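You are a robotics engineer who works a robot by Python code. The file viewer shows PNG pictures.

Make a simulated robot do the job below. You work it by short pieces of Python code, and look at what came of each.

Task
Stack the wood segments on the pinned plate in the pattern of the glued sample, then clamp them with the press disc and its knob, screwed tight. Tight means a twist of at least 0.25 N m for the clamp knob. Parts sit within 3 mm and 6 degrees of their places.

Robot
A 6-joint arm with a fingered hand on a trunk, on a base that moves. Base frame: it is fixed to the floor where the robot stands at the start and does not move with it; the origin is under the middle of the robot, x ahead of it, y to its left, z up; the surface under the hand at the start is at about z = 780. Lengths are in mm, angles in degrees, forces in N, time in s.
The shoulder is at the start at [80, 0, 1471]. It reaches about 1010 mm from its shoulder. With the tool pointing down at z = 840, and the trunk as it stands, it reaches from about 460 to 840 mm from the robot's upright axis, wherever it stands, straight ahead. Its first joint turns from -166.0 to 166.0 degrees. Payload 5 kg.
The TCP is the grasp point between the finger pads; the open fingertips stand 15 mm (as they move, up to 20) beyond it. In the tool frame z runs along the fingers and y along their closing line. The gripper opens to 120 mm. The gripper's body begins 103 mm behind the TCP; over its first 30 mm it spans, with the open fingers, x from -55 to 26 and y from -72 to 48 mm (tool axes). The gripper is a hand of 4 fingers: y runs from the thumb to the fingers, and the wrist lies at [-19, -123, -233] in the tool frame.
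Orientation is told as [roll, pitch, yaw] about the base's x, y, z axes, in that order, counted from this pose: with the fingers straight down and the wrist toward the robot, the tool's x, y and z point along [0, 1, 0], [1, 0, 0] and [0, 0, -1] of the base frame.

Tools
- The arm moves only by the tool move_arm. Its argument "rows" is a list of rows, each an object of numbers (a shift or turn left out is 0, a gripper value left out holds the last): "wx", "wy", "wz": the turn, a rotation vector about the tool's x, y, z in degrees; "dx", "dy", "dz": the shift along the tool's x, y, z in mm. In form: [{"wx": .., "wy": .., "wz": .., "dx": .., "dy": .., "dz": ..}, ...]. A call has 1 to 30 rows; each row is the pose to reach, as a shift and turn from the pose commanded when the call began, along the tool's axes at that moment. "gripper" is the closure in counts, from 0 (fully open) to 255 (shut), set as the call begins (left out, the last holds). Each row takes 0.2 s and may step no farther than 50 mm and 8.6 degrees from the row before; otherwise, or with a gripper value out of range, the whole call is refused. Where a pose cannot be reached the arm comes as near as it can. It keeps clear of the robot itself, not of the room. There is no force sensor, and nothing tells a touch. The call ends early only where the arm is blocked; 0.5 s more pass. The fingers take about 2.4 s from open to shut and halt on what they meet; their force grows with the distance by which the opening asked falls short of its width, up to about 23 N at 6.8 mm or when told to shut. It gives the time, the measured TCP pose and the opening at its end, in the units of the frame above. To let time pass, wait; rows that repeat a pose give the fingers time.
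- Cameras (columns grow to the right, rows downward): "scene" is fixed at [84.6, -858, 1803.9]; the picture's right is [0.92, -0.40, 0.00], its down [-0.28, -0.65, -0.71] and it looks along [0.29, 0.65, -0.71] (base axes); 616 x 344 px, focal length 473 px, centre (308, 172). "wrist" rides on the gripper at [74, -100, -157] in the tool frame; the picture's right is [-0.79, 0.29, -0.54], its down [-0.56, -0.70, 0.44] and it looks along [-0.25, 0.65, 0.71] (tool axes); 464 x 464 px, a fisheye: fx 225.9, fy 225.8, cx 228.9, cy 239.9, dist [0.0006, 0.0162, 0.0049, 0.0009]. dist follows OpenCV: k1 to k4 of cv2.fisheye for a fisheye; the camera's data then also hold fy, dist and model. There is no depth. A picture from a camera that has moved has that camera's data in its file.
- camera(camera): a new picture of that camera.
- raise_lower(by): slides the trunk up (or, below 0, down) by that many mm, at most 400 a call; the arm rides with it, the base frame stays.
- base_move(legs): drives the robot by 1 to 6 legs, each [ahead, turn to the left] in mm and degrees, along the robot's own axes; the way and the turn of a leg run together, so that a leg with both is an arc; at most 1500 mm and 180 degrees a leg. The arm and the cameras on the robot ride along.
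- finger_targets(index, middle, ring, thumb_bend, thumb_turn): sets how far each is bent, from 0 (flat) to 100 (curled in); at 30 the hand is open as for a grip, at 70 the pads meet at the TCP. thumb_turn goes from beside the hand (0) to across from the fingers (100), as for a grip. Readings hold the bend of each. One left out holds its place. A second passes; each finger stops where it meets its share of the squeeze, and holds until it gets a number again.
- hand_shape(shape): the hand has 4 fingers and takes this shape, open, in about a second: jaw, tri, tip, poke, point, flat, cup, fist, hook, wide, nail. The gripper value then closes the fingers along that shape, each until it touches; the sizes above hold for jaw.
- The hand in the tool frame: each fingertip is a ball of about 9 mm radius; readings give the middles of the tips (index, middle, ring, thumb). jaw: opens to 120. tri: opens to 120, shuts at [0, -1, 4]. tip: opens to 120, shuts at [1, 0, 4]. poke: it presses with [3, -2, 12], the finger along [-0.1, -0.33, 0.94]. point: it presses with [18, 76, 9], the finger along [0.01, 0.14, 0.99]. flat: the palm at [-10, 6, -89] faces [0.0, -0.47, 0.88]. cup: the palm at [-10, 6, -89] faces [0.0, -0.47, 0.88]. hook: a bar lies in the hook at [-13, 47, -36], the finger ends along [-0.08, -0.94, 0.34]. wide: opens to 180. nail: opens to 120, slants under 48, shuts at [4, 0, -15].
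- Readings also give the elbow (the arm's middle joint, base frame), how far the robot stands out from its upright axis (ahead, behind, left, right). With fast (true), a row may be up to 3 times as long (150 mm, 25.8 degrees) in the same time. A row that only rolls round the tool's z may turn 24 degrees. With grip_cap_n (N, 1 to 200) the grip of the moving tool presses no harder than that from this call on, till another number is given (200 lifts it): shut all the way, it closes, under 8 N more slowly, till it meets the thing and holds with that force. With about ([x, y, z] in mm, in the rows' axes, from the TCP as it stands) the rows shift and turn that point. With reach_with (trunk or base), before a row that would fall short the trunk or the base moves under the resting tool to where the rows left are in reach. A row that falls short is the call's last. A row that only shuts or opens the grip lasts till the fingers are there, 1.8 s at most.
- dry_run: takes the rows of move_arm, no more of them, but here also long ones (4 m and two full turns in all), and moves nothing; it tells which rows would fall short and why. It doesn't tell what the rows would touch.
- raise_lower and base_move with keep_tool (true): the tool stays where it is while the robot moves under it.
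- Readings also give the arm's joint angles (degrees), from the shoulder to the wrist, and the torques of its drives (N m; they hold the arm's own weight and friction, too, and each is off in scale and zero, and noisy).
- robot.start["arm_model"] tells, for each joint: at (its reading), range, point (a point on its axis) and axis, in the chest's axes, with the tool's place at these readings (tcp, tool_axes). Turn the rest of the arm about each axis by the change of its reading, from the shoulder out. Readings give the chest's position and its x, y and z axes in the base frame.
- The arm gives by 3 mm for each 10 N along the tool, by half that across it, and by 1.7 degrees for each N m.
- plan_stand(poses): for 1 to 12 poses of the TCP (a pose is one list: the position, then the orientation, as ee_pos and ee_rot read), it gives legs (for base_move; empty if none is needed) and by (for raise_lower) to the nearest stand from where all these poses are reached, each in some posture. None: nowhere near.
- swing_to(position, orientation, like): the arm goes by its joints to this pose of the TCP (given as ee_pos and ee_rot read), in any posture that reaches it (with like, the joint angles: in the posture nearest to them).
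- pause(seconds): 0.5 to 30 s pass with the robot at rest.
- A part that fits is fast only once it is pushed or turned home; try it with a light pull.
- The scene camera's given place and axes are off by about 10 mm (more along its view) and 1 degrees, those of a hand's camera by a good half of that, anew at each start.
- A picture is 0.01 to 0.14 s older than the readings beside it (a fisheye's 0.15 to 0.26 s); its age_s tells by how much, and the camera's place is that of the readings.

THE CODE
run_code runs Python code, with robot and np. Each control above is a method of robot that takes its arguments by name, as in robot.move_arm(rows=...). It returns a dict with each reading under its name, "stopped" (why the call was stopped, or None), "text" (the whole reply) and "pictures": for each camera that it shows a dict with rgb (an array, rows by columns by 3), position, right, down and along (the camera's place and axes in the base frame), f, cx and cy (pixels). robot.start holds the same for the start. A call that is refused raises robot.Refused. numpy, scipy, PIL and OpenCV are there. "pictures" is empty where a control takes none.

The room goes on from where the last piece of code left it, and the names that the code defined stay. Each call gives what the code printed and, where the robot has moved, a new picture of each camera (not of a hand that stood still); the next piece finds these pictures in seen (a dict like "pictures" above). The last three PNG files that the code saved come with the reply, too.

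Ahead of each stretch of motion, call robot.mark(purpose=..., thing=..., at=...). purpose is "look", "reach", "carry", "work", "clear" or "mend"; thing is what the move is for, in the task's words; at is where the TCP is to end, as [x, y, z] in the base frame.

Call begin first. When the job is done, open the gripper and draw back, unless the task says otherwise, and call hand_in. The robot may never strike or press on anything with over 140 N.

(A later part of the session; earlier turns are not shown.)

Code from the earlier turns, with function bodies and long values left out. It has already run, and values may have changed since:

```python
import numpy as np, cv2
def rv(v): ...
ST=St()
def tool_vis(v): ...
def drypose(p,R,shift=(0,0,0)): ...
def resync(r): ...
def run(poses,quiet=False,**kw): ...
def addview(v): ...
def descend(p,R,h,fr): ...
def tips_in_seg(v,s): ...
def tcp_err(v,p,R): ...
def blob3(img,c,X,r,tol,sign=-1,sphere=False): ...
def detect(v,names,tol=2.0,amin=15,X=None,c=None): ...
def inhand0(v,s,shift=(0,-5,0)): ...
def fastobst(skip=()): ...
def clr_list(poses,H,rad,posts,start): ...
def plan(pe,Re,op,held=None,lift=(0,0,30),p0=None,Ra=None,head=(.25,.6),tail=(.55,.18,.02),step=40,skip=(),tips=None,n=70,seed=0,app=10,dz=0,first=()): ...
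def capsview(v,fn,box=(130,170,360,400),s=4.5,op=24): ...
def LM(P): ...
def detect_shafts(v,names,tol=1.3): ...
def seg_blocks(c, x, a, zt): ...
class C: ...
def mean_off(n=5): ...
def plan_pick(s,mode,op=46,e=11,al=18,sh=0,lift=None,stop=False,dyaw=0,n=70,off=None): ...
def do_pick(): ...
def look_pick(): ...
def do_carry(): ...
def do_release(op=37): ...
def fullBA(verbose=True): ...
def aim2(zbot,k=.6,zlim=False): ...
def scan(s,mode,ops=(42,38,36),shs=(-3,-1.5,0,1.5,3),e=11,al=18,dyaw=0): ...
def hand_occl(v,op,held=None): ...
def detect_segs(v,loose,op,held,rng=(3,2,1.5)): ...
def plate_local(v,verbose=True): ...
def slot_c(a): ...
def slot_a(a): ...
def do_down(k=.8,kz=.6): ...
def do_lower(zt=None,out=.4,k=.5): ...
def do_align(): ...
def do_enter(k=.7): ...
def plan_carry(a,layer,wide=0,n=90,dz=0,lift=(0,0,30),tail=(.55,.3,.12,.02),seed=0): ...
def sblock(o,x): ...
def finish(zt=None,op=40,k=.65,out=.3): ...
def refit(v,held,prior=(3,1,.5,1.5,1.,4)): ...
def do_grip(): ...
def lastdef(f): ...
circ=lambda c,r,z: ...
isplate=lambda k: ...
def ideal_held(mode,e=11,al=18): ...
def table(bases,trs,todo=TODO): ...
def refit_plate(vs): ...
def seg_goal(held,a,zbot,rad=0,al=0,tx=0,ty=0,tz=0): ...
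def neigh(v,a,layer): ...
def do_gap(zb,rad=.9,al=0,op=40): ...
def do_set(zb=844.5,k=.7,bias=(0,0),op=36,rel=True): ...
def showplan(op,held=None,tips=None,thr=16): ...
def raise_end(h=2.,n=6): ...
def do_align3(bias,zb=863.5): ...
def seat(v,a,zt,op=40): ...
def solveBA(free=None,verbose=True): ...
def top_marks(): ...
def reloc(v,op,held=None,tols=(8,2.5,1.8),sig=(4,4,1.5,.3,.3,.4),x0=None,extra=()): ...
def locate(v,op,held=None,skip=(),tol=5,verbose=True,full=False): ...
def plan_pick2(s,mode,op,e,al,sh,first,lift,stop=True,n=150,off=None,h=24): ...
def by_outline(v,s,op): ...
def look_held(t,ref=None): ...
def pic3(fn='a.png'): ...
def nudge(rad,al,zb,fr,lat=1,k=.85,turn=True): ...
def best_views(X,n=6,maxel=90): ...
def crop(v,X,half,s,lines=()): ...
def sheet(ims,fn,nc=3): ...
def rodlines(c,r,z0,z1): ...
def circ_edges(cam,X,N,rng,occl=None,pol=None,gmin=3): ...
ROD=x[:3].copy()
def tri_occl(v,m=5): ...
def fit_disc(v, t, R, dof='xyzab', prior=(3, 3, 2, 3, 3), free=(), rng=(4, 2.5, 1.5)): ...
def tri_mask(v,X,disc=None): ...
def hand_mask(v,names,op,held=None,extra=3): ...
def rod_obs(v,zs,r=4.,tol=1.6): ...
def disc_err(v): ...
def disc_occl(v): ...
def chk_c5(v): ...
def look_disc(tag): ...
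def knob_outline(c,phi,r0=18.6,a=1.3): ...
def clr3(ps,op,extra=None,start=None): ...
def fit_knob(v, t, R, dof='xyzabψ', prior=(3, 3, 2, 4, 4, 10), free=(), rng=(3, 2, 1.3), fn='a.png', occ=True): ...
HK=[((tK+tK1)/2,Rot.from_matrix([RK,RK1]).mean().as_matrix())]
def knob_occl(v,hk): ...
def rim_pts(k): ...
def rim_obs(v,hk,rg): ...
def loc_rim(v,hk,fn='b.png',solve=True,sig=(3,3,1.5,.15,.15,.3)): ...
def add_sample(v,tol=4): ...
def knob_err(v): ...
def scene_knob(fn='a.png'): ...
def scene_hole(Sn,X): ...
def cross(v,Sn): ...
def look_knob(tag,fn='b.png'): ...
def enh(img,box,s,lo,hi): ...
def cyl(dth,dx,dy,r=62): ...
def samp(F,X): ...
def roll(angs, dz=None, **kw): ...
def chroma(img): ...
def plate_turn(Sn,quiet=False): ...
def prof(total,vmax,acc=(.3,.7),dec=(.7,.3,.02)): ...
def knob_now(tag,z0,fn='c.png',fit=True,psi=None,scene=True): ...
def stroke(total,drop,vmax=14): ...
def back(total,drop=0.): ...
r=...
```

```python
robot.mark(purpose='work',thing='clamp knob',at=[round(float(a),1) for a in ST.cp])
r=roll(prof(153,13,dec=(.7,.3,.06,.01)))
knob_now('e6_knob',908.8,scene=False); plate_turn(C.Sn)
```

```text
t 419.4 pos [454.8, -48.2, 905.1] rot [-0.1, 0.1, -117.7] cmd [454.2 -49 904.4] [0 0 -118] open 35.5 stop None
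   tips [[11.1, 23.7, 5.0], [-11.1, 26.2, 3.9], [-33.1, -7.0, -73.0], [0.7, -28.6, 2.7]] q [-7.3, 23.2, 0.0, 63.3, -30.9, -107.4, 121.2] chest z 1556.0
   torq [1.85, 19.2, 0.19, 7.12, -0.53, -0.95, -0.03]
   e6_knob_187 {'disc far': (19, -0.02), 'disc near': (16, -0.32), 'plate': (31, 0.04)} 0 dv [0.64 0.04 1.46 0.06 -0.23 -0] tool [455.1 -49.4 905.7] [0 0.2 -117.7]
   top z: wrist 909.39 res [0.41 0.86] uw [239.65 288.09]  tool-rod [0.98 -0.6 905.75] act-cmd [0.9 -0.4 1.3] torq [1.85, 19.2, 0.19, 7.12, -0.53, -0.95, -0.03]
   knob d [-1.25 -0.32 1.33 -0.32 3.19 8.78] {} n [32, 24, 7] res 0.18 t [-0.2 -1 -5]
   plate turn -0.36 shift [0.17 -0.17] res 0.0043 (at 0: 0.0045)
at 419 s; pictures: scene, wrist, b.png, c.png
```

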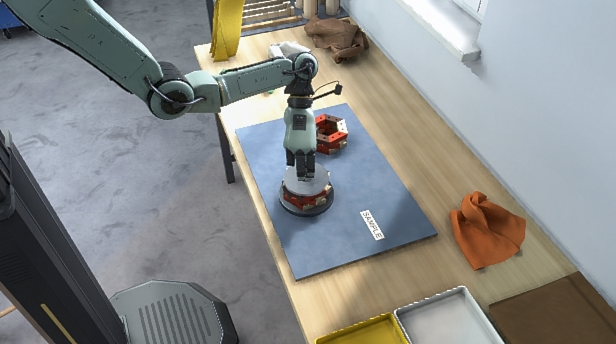

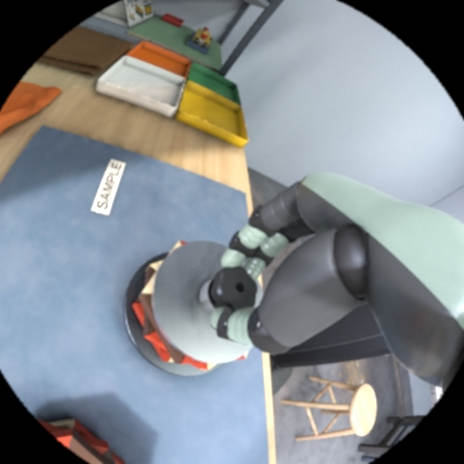

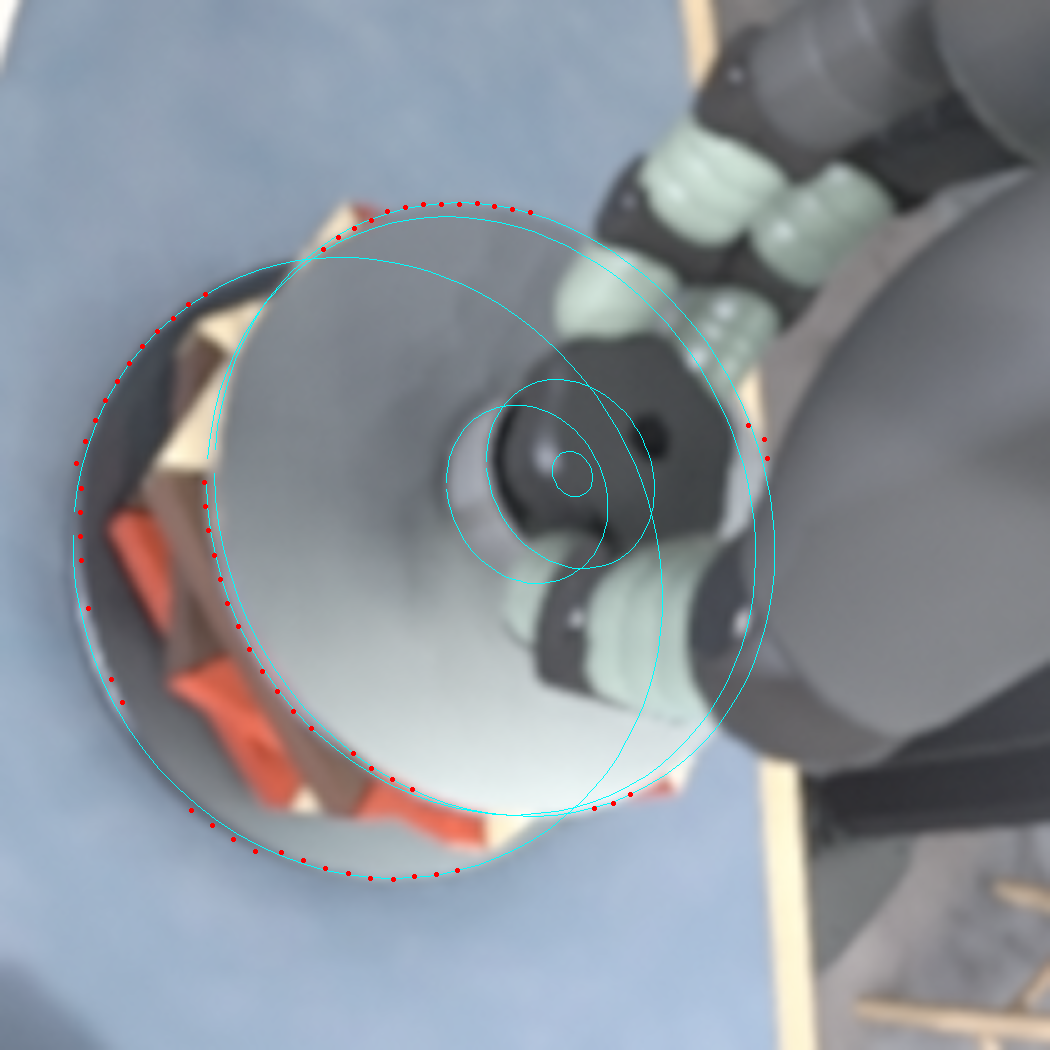

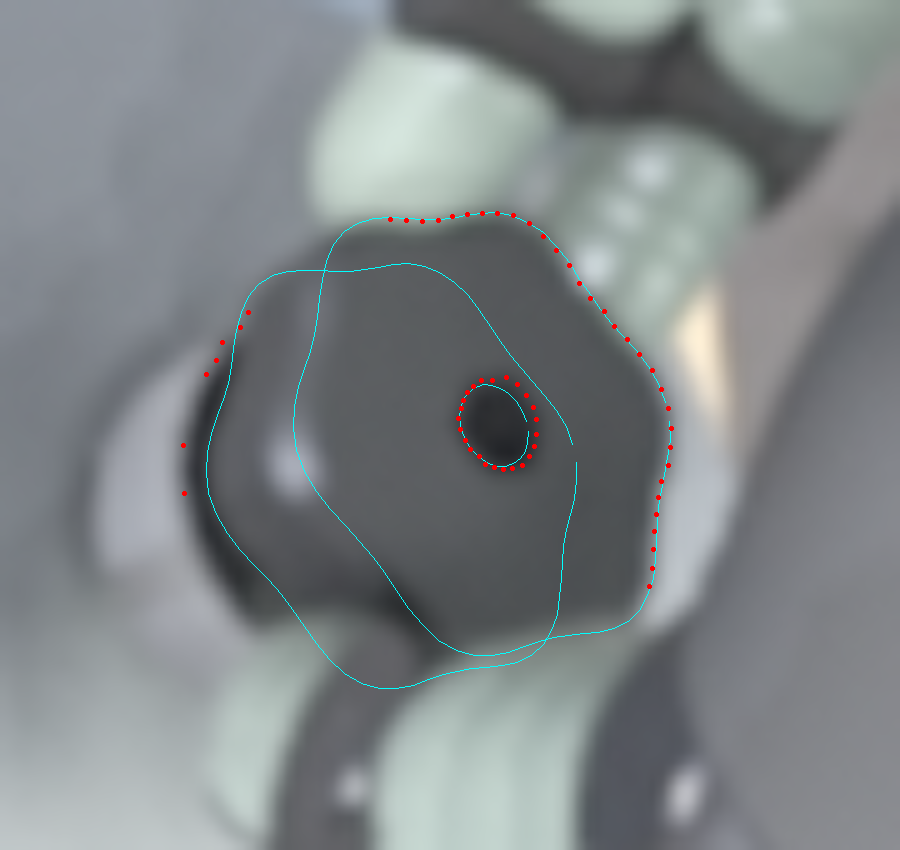

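```python
r=back(247,0)
knob_now('s7_knob',909.5); plate_turn(C.Sn)
robot.mark(purpose='work',thing='clamp knob',at=[round(float(a),1) for a in ST.cp-[0,0,.5]])
r=run([(ST.cp,ST.cR)],gripper=255,grip_cap_n=3.5)
if r['opening']<39:
    r=roll([3,10,18,23,24.8,25],[.3,.5,.5,.5,.5,.5])
    knob_now('m7_knob',909.5,psi=12); plate_turn(C.Sn)
```

```text
t 424.9 pos [455.0, -47.7, 905.5] rot [-0.4, -0.2, 129.1] cmd [454.2 -49 904.4] [0 0 129] open 50.1 stop None
   tips [[12.5, 34.2, 4.9], [-10.6, 34.4, 5.1], [-33.6, -7.5, -65.8], [0.5, -34.6, 3.2]] q [13.0, 36.3, 0.0, 40.9, 23.1, -106.5, -141.3] chest z 1556.1
   torq [2.08, 23.18, -0.06, 5.83, 1.07, -1.07, -0.18]
   s7_knob_188 {'disc far': (15, -0.16), 'disc near': (22, 0.77), 'hub top': (17, -0.08), 'hub base': (16, 0.04), 'plate': (33, -0.06)} 0 dv [0.59 -0.63 -0.01 0.26 -0.19 0.01] tool [455 -48.7 905.7] [-0.8 -0.2 129.2]
   top z: wrist 909.71 res [0.64 1.33] uw [238.64 286.85]  tool-rod [0.82 0.07 905.73] act-cmd [0.7 0.3 1.3] torq [2.08, 23.18, -0.06, 5.83, 1.07, -1.07, -0.18]
   scene 909.46 res [-0.11 0]
   knob d [0.19 -0.92 -0.32 0.64 6.38 2.59] {} n [35, 24, 12] res 0.21 t [0 -0.2 -3.7]
   plate turn -0.28 shift [0.27 -0.2] res 0.0037 (at 0: 0.0039)
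t 426.4 pos [455.2, -46.4, 904.8] rot [-0.2, -0.1, 129.0] cmd [454.2 -49 904.4] [0 0 129] open 35.3 stop None
   tips [[12.4, 25.1, 5.0], [-10.8, 24.5, 3.7], [-33.0, -8.0, -70.1], [-0.2, -28.8, 3.3]] q [13.0, 36.3, 0.0, 40.9, 23.1, -106.5, -141.1] chest z 1556.1
t 427.8 pos [455.3, -46.2, 904.6] rot [-0.2, -0.1, 104.2] cmd [454.2 -49 903.9] [0 0 104] open 34.8 stop None
   tips [[11.7, 24.3, 5.1], [-10.8, 24.5, 3.7], [-32.9, -5.8, -73.3], [-0.2, -28.8, 3.3]] q [17.0, 28.4, 0.0, 54.8, 32.0, -102.2, -119.6] chest z 1556.1
   torq [2.25, 21.05, -0.36, 6.79, 1.42, -0.51, -0.08]
   m7_knob_189 {'disc far': (18, -0.04), 'disc near': (18, 0.36), 'hub top': (10, -0.03), 'hub base': (19, -0.05), 'plate': (35, -0.08)} 0 dv [-0.11 -0.53 -0.21 0.03 -0.22 -0] tool [454.4 -47.5 904.4] [-0.4 -0.1 104.2]
   top z: wrist 909.50 res [-0.25 -0.53] uw [238.02 286.31]  tool-rod [0.29 1.29 904.44] act-cmd [0.2 1.5 0.5] torq [2.25, 21.05, -0.36, 6.79, 1.42, -0.51, -0.08]
   scene 909.88 res [0.05 -0]
   knob d [1.28 0.28 -1.77 1.83 4.7 -6.37] {} n [30, 24, 13] res 0.18 t [-0.2 -0.1 -3.3]
   plate turn -0.21 shift [0.17 -0.09] res 0.0035 (at 0: 0.0035)
at 428 s; pictures: scene, wrist, b.png, c.png
```

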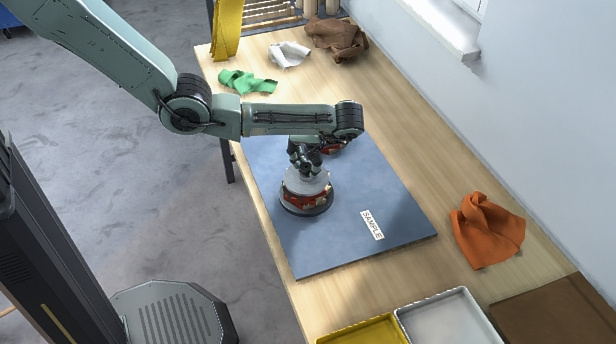

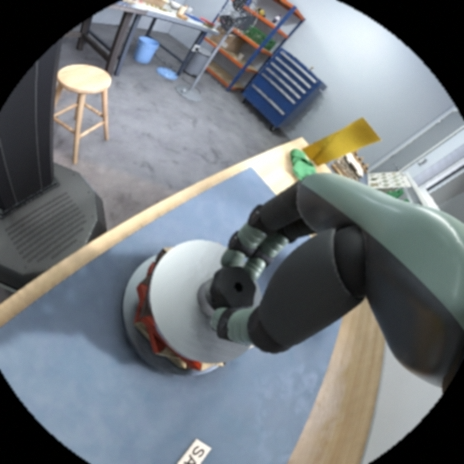

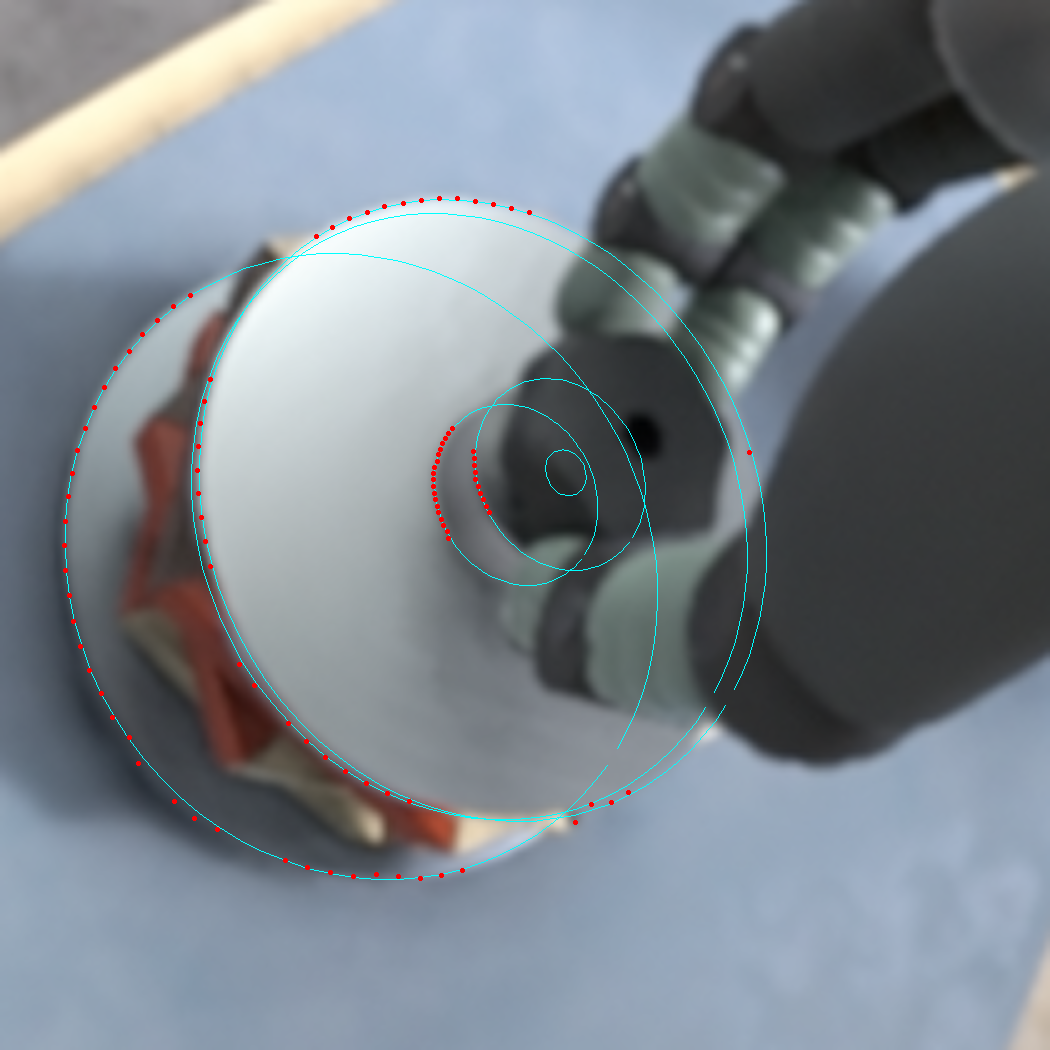

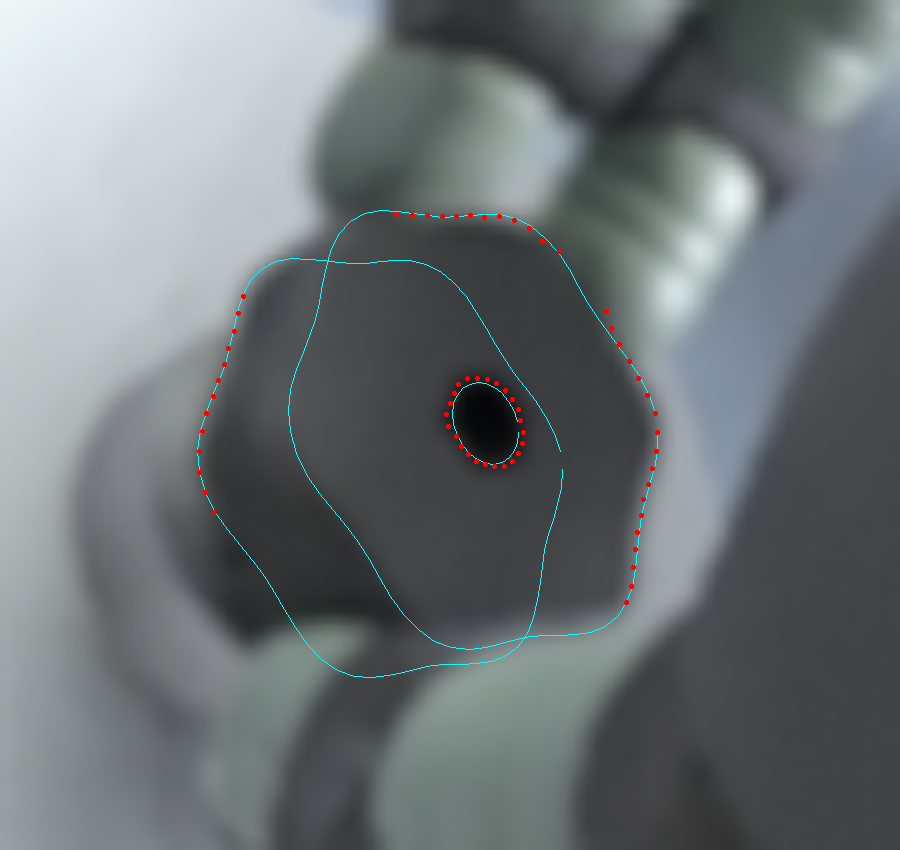

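```python
robot.mark(purpose='work',thing='clamp knob',at=[round(float(a),1) for a in ST.cp])
r=roll(prof(222,13,dec=(.7,.3,.06,.01)))
knob_now('e7_knob',908.3,scene=False); plate_turn(C.Sn)
```

```text
t 432.5 pos [455.0, -47.3, 903.8] rot [0.0, -0.1, -117.7] cmd [454.2 -49 903.9] [0 0 -118] open 33.7 stop None
   tips [[11.7, 24.3, 5.1], [-10.8, 24.5, 3.7], [-32.5, -7.1, -72.7], [-0.2, -28.8, 3.3]] q [-7.5, 23.3, 0.0, 63.1, -31.1, -107.3, 121.5] chest z 1556.1
   torq [1.4, 17.36, -0.42, 6.58, 0.12, -1.03, -0.17]
   e7_knob_190 {'disc far': (17, 0.13), 'disc near': (17, -0.69), 'plate': (34, -0.01)} 0 dv [1.71 -0.47 0.87 0.1 -0.33 -0] tool [455.1 -49.1 906.1] [0.3 0 -117.7]
   top z: wrist 909.36 res [0.4 0.81] uw [239.3 287.78]  tool-rod [0.94 -0.29 906.07] act-cmd [0.8 -0.1 2.2] torq [1.4, 17.36, -0.42, 6.58, 0.12, -1.03, -0.17]
   knob d [-9.01 -3.95 11.69 -2.88 7.83 10.72] {} n [30, 24, 12] res 0.63 t [5.2 -7.6 -15]
   plate turn -0.25 shift [0.18 -0.2] res 0.0047 (at 0: 0.0047)
at 432 s; pictures: scene, wrist, b.png, c.png
```

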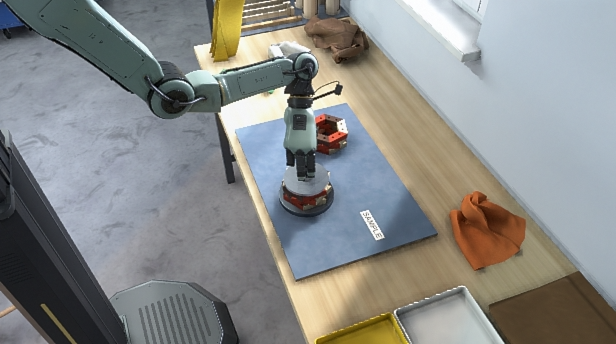

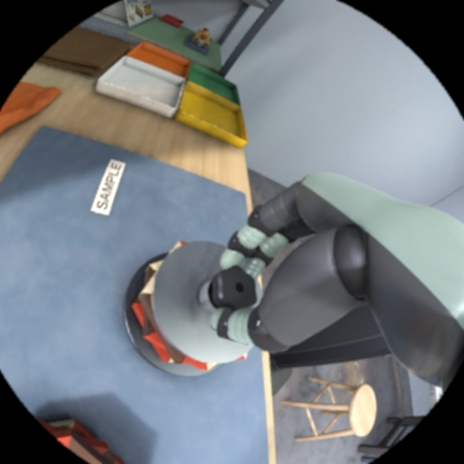

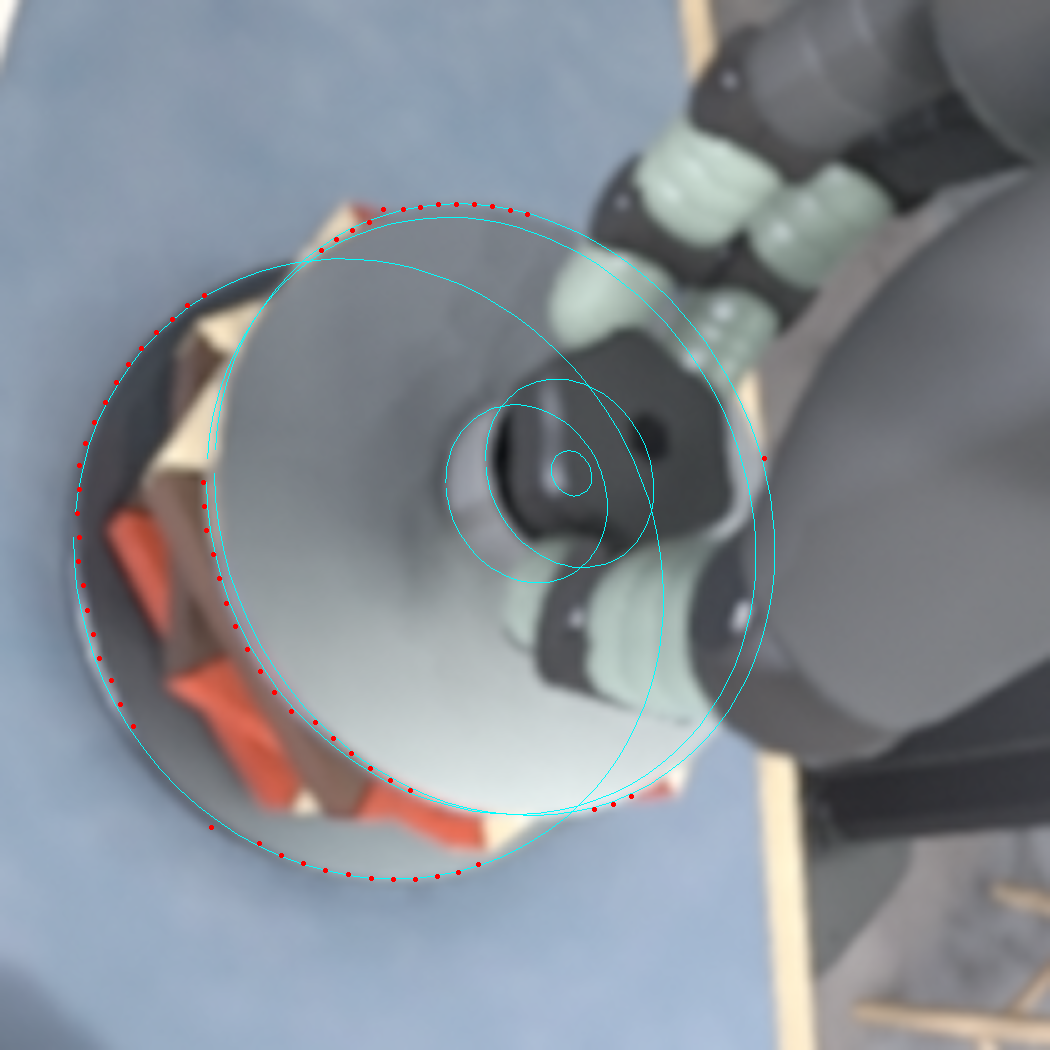

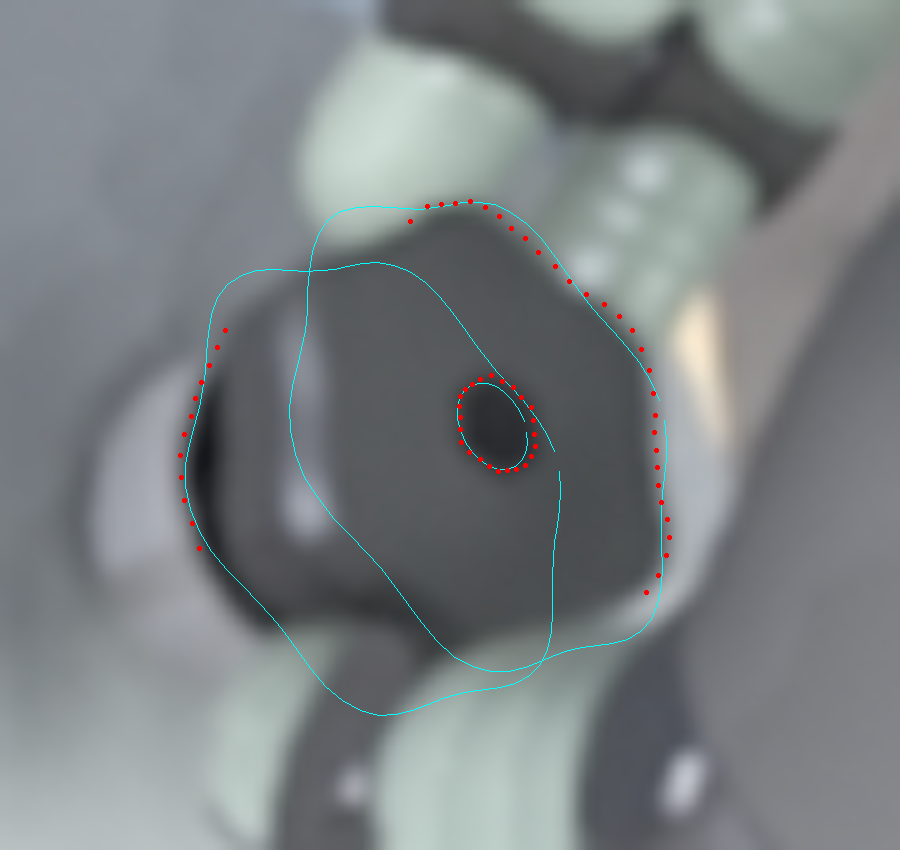

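```python
v=C.V; pv,Rv=tool_vis(v); t=Rv.T@(np.r_[ROD[:2],909.3]-pv)
for psi in (15,25,35):
    out=fit_knob(v,t,HK[0][1]@rv([0,0,psi]),dof='xyψ',fn='c%d.png'%psi,prior=(2,2,2,4,4,30),rng=(2,1.5,1.2))
am=robot.start['arm_model']; print(am)
```

```text
knob d [-0.54 -0.12 0 0 0 9.63] {} n [36, 24, 4] res 0.34 t [-0.6 -0.3 -3.2]
   knob d [-0.55 -0.02 0 0 0 -0.28] {} n [36, 24, 4] res 0.33 t [-0.6 -0.3 -3.2]
   knob d [-0.55 0.06 0 0 0 -10.01] {} n [36, 24, 4] res 0.33 t [-0.7 -0.3 -3.2]
{'at': [-4.31, 27.29, 0.0, 101.34, -2.58, -91.71, 3.36], 'range': [[-164.0, 164.0], [-66.0, 124.0], [0.0, 0.0], [2.0, 147.0], [-164.0, 164.0], [-115.0, 115.0], [-172.0, 172.0]], 'point': [[79.8, 0.0, 105.1], [79.9, 0.0, 0.1], [135.7, 4.2, -108.5], [300.3, 16.6, -344.0], [409.1, 24.8, -306.3], [589.2, 38.3, -162.0], [631.3, 38.3, -217.9]], 'axis': [[0.0001, 0.0, -1.0], [0.0751, -0.9972, 0.0], [0.0, 0.0, 0.0], [0.0751, -0.9972, 0.0], [0.779, 0.0586, 0.6243], [0.047, -0.9983, 0.0352], [0.6019, 0.0002, -0.7986]], 'slides': [False, False, False, False, False, False, False], 'tcp': [712.1, 57.8, -395.0], 'tool_axes': [[-0.0001, 1.0, 0.0001], [1.0, 0.0001, 0.0], [0.0, 0.0001, -1.0]]}
at 432 s; pictures: c15.png, c25.png, c35.png
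```

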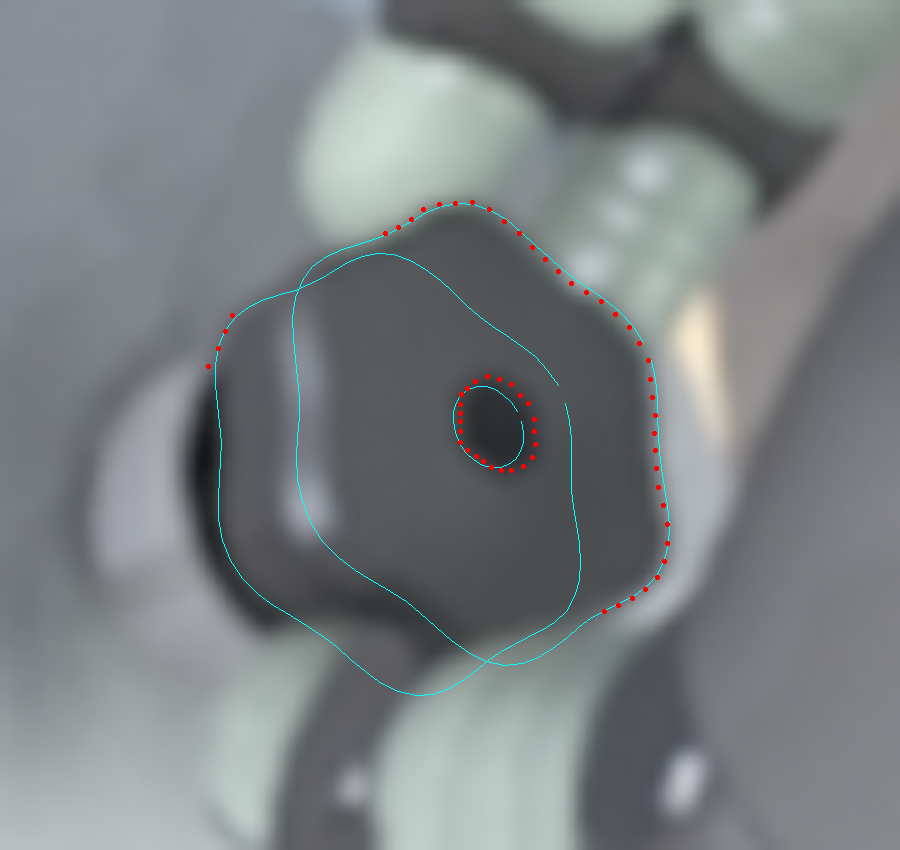

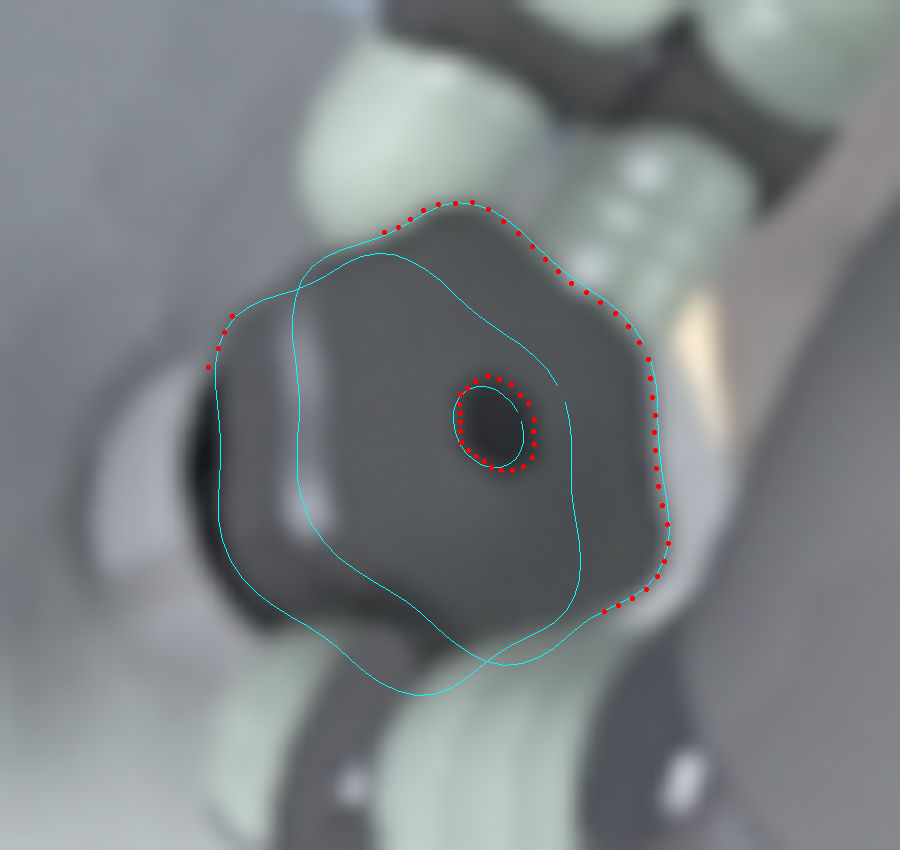

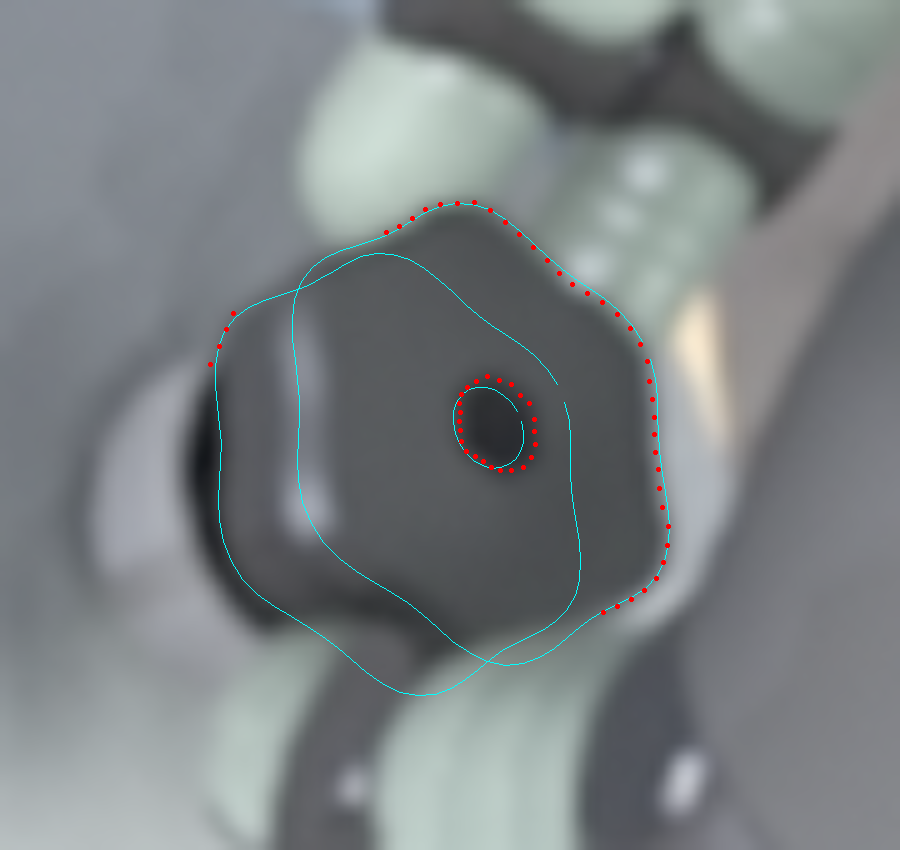

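```python
r=back(146,0)
def lobe(tag,psi0=0,z0=909.3):
    z=knob_now(tag,z0,scene=False,fit=False); v=C.V; pv,Rv=tool_vis(v); t=Rv.T@(np.r_[ROD[:2],z]-pv)
    out=fit_knob(v,t,HK[0][1]@rv([0,0,psi0]),dof='xyψ',fn='c.png',prior=(2,2,2,4,4,30),rng=(2.5,1.7,1.2))
    d=HK[0][1].T@out[1]; psi=np.degrees(np.arctan2(d[1,0],d[0,0])); pt=plate_turn(C.Sn)
    print('   lag %.1f  knob angle %.1f  plate %.1f  hand yaw %.2f (cmd %.1f)'%(psi,ST.r['ee_rot'][2]+psi,pt[0],ST.r['ee_rot'][2],C.yaw)); return psi
lobe('s8_knob')
robot.mark(purpose='work',thing='clamp knob',at=[round(float(a),1) for a in ST.cp])
r=run([(ST.cp,ST.cR)],gripper=255,grip_cap_n=200)
lobe('g8_knob')
```

```text
t 436.9 pos [455.1, -47.0, 904.0] rot [0.0, -0.1, 28.0] cmd [454.2 -49 903.9] [0 0 28] open 50.6 stop None
   tips [[11.7, 35.0, 3.9], [-11.0, 33.5, 4.3], [-32.9, -8.6, -65.9], [-0.2, -35.1, 3.2]] q [17.7, 3.9, 0.0, 90.0, 27.6, -68.4, -50.0] chest z 1556.5
   torq [2.99, 13.0, 0.13, 8.18, 1.35, 0.86, -0.14]
   s8_knob_191 {'disc far': (18, 0.07), 'disc near': (17, 0.0), 'hub top': (10, 0.08), 'hub base': (4, -0.2), 'plate': (27, -0.04)} 0 dv [0.47 0.08 -0.75 0.05 -0.23 -0] tool [455.6 -48.7 903.2] [-0.1 -0.3 28.1]
   top z: wrist 909.08 res [-0.18 -0.37] uw [238.64 286.36]  tool-rod [1.49 0.15 903.17] act-cmd [1.4 0.3 -0.7] torq [2.99, 13.0, 0.13, 8.18, 1.35, 0.86, -0.14]
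   knob d [-1.61 -0.54 0 0 0 -3.6] {} n [36, 21, 12] res 0.53 t [1.7 -2.6 -5.9]
   plate turn -0.31 shift [0.26 -0.17] res 0.0042 (at 0: 0.0042)
   lag -3.6  knob angle 24.4  plate -0.3  hand yaw 28.00 (cmd 28.0)
t 438.2 pos [455.5, -47.1, 904.6] rot [0.1, -0.1, 27.9] cmd [454.2 -49 903.9] [0 0 28] open 34.9 stop None
   tips [[11.1, 23.8, 5.0], [-11.0, 23.6, 4.6], [-32.9, -8.6, -65.9], [-0.7, -30.7, 4.1]] q [17.6, 3.9, 0.0, 90.1, 27.5, -68.4, -49.9] chest z 1556.7
   g8_knob_192 {'disc far': (16, -0.01), 'disc near': (16, 0.09), 'hub top': (11, -0.02), 'hub base': (5, -0.16), 'plate': (26, -0.14)} 0 dv [1.01 0.34 -0.29 0.06 -0.11 -0] tool [456.5 -48.3 903.7] [-0 -0.1 28]
   top z: wrist 909.22 res [-0.08 -0.15] uw [238.08 287.62]  tool-rod [2.4 0.52 903.65] act-cmd [2.3 0.7 -0.2] torq [2.78, 12.17, 0.67, 7.97, 1.26, 0.59, -0.06]
   knob d [-0.72 -0.09 0 0 0 -5.49] {} n [32, 24, 10] res 0.63 t [1.3 -2.8 -5.6]
   plate turn -0.29 shift [0.25 -0.13] res 0.0041 (at 0: 0.0041)
   lag -5.5  knob angle 22.4  plate -0.3  hand yaw 27.90 (cmd 28.0)
at 438 s; pictures: scene, wrist, b.png, c.png
```

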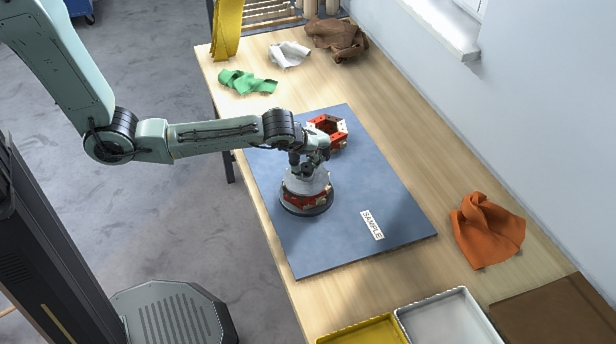

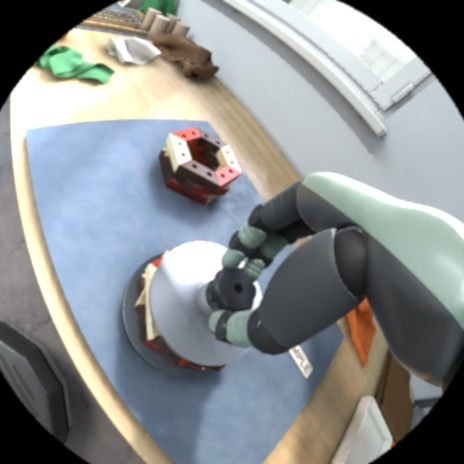

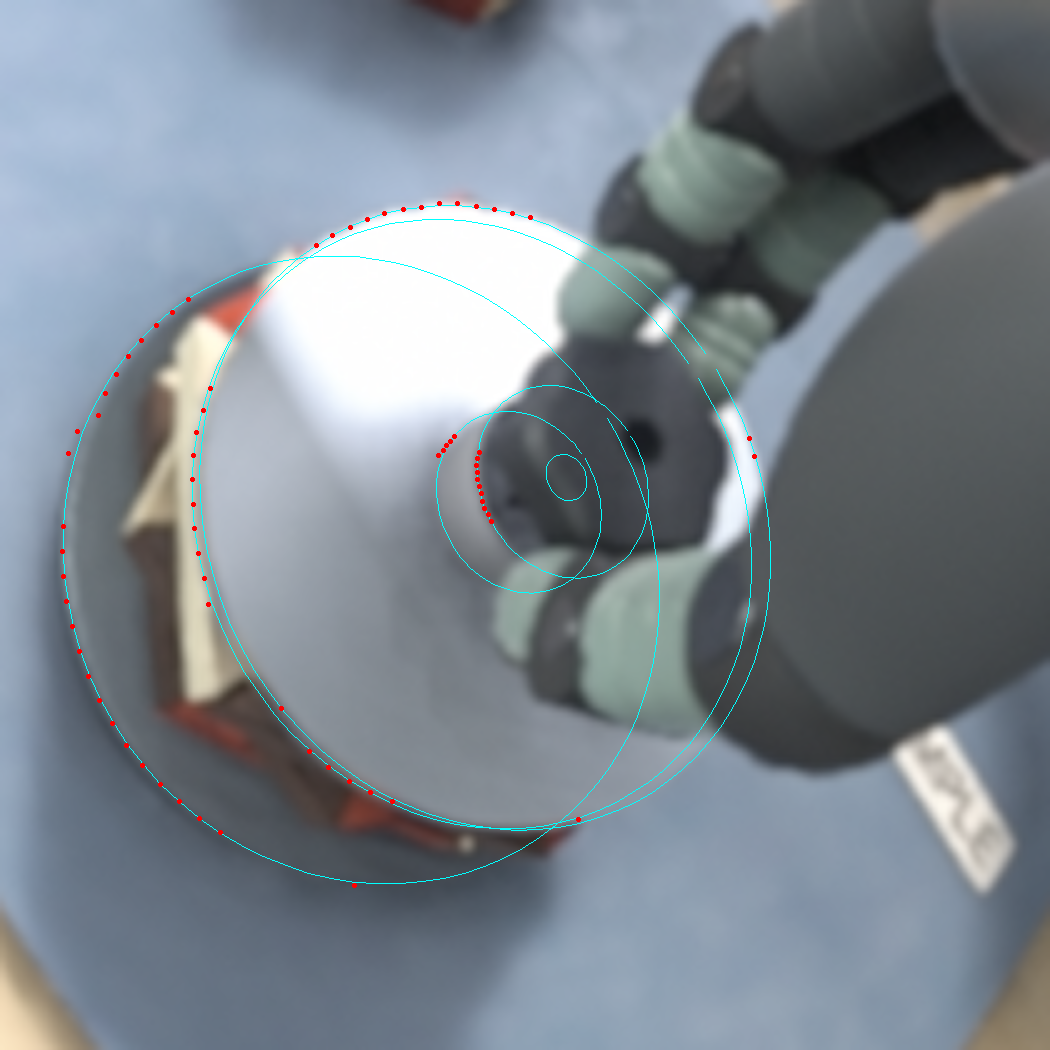

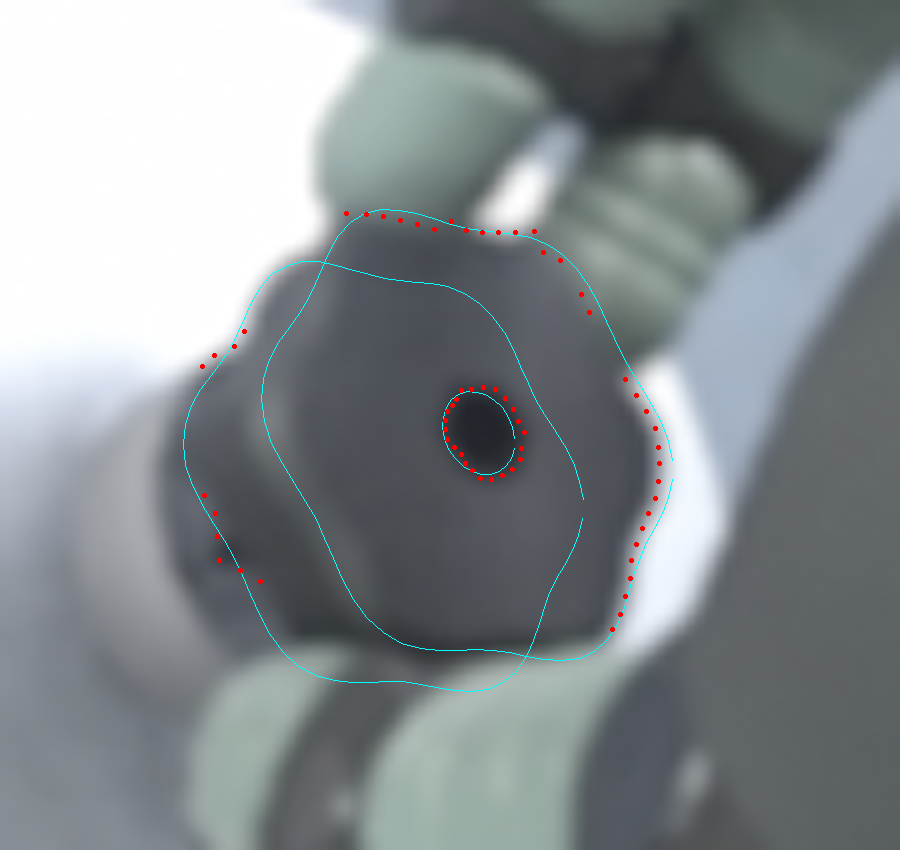

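```python
robot.mark(purpose='work',thing='clamp knob',at=[round(float(a),1) for a in ST.cp-[0,0,2]])
r=roll([1,4,9,14,18,19.8,20],[1,2,2,2,2,2,2])
lobe('t8_knob',0)
```

```text
t 439.8 pos [456.1, -47.7, 903.2] rot [0.1, -0.3, 8.5] cmd [454.2 -49 901.9] [0 0 8] open 31.9 stop None
   tips [[12.1, 21.8, 3.9], [-12.0, 23.4, 4.9], [-33.5, -5.5, -76.4], [-2.0, -27.2, 2.7]] q [13.2, -0.4, 0.0, 94.7, 15.0, -59.9, -25.0] chest z 1556.7
   torq [4.14, 9.78, -0.15, 8.24, 0.25, 0.88, -0.08]
   t8_knob_193 {'disc far': (19, -0.03), 'disc near': (20, 0.1), 'hub top': (1, 0.06), 'hub base': (14, -0.05), 'plate': (27, -0.14)} 0 dv [0.05 -0.61 -0.21 -0.11 -0.17 -0.01] tool [455.2 -48.2 903.3] [-0 -0.5 8.5]
   top z: wrist 908.40 res [0.08 0.16] uw [239.39 287.51]  tool-rod [1.09 0.62 903.26] act-cmd [1 0.8 1.4] torq [4.14, 9.78, -0.15, 8.24, 0.25, 0.88, -0.08]
   knob d [0.16 0.15 0 0 0 8.23] {} n [34, 24, 15] res 0.48 t [-0.5 -0.9 -5.2]
   plate turn -0.28 shift [0.18 -0.2] res 0.0044 (at 0: 0.0043)
   lag 8.2  knob angle 16.7  plate -0.3  hand yaw 8.50 (cmd 8.0)
at 440 s; pictures: scene, wrist, b.png, c.png
```

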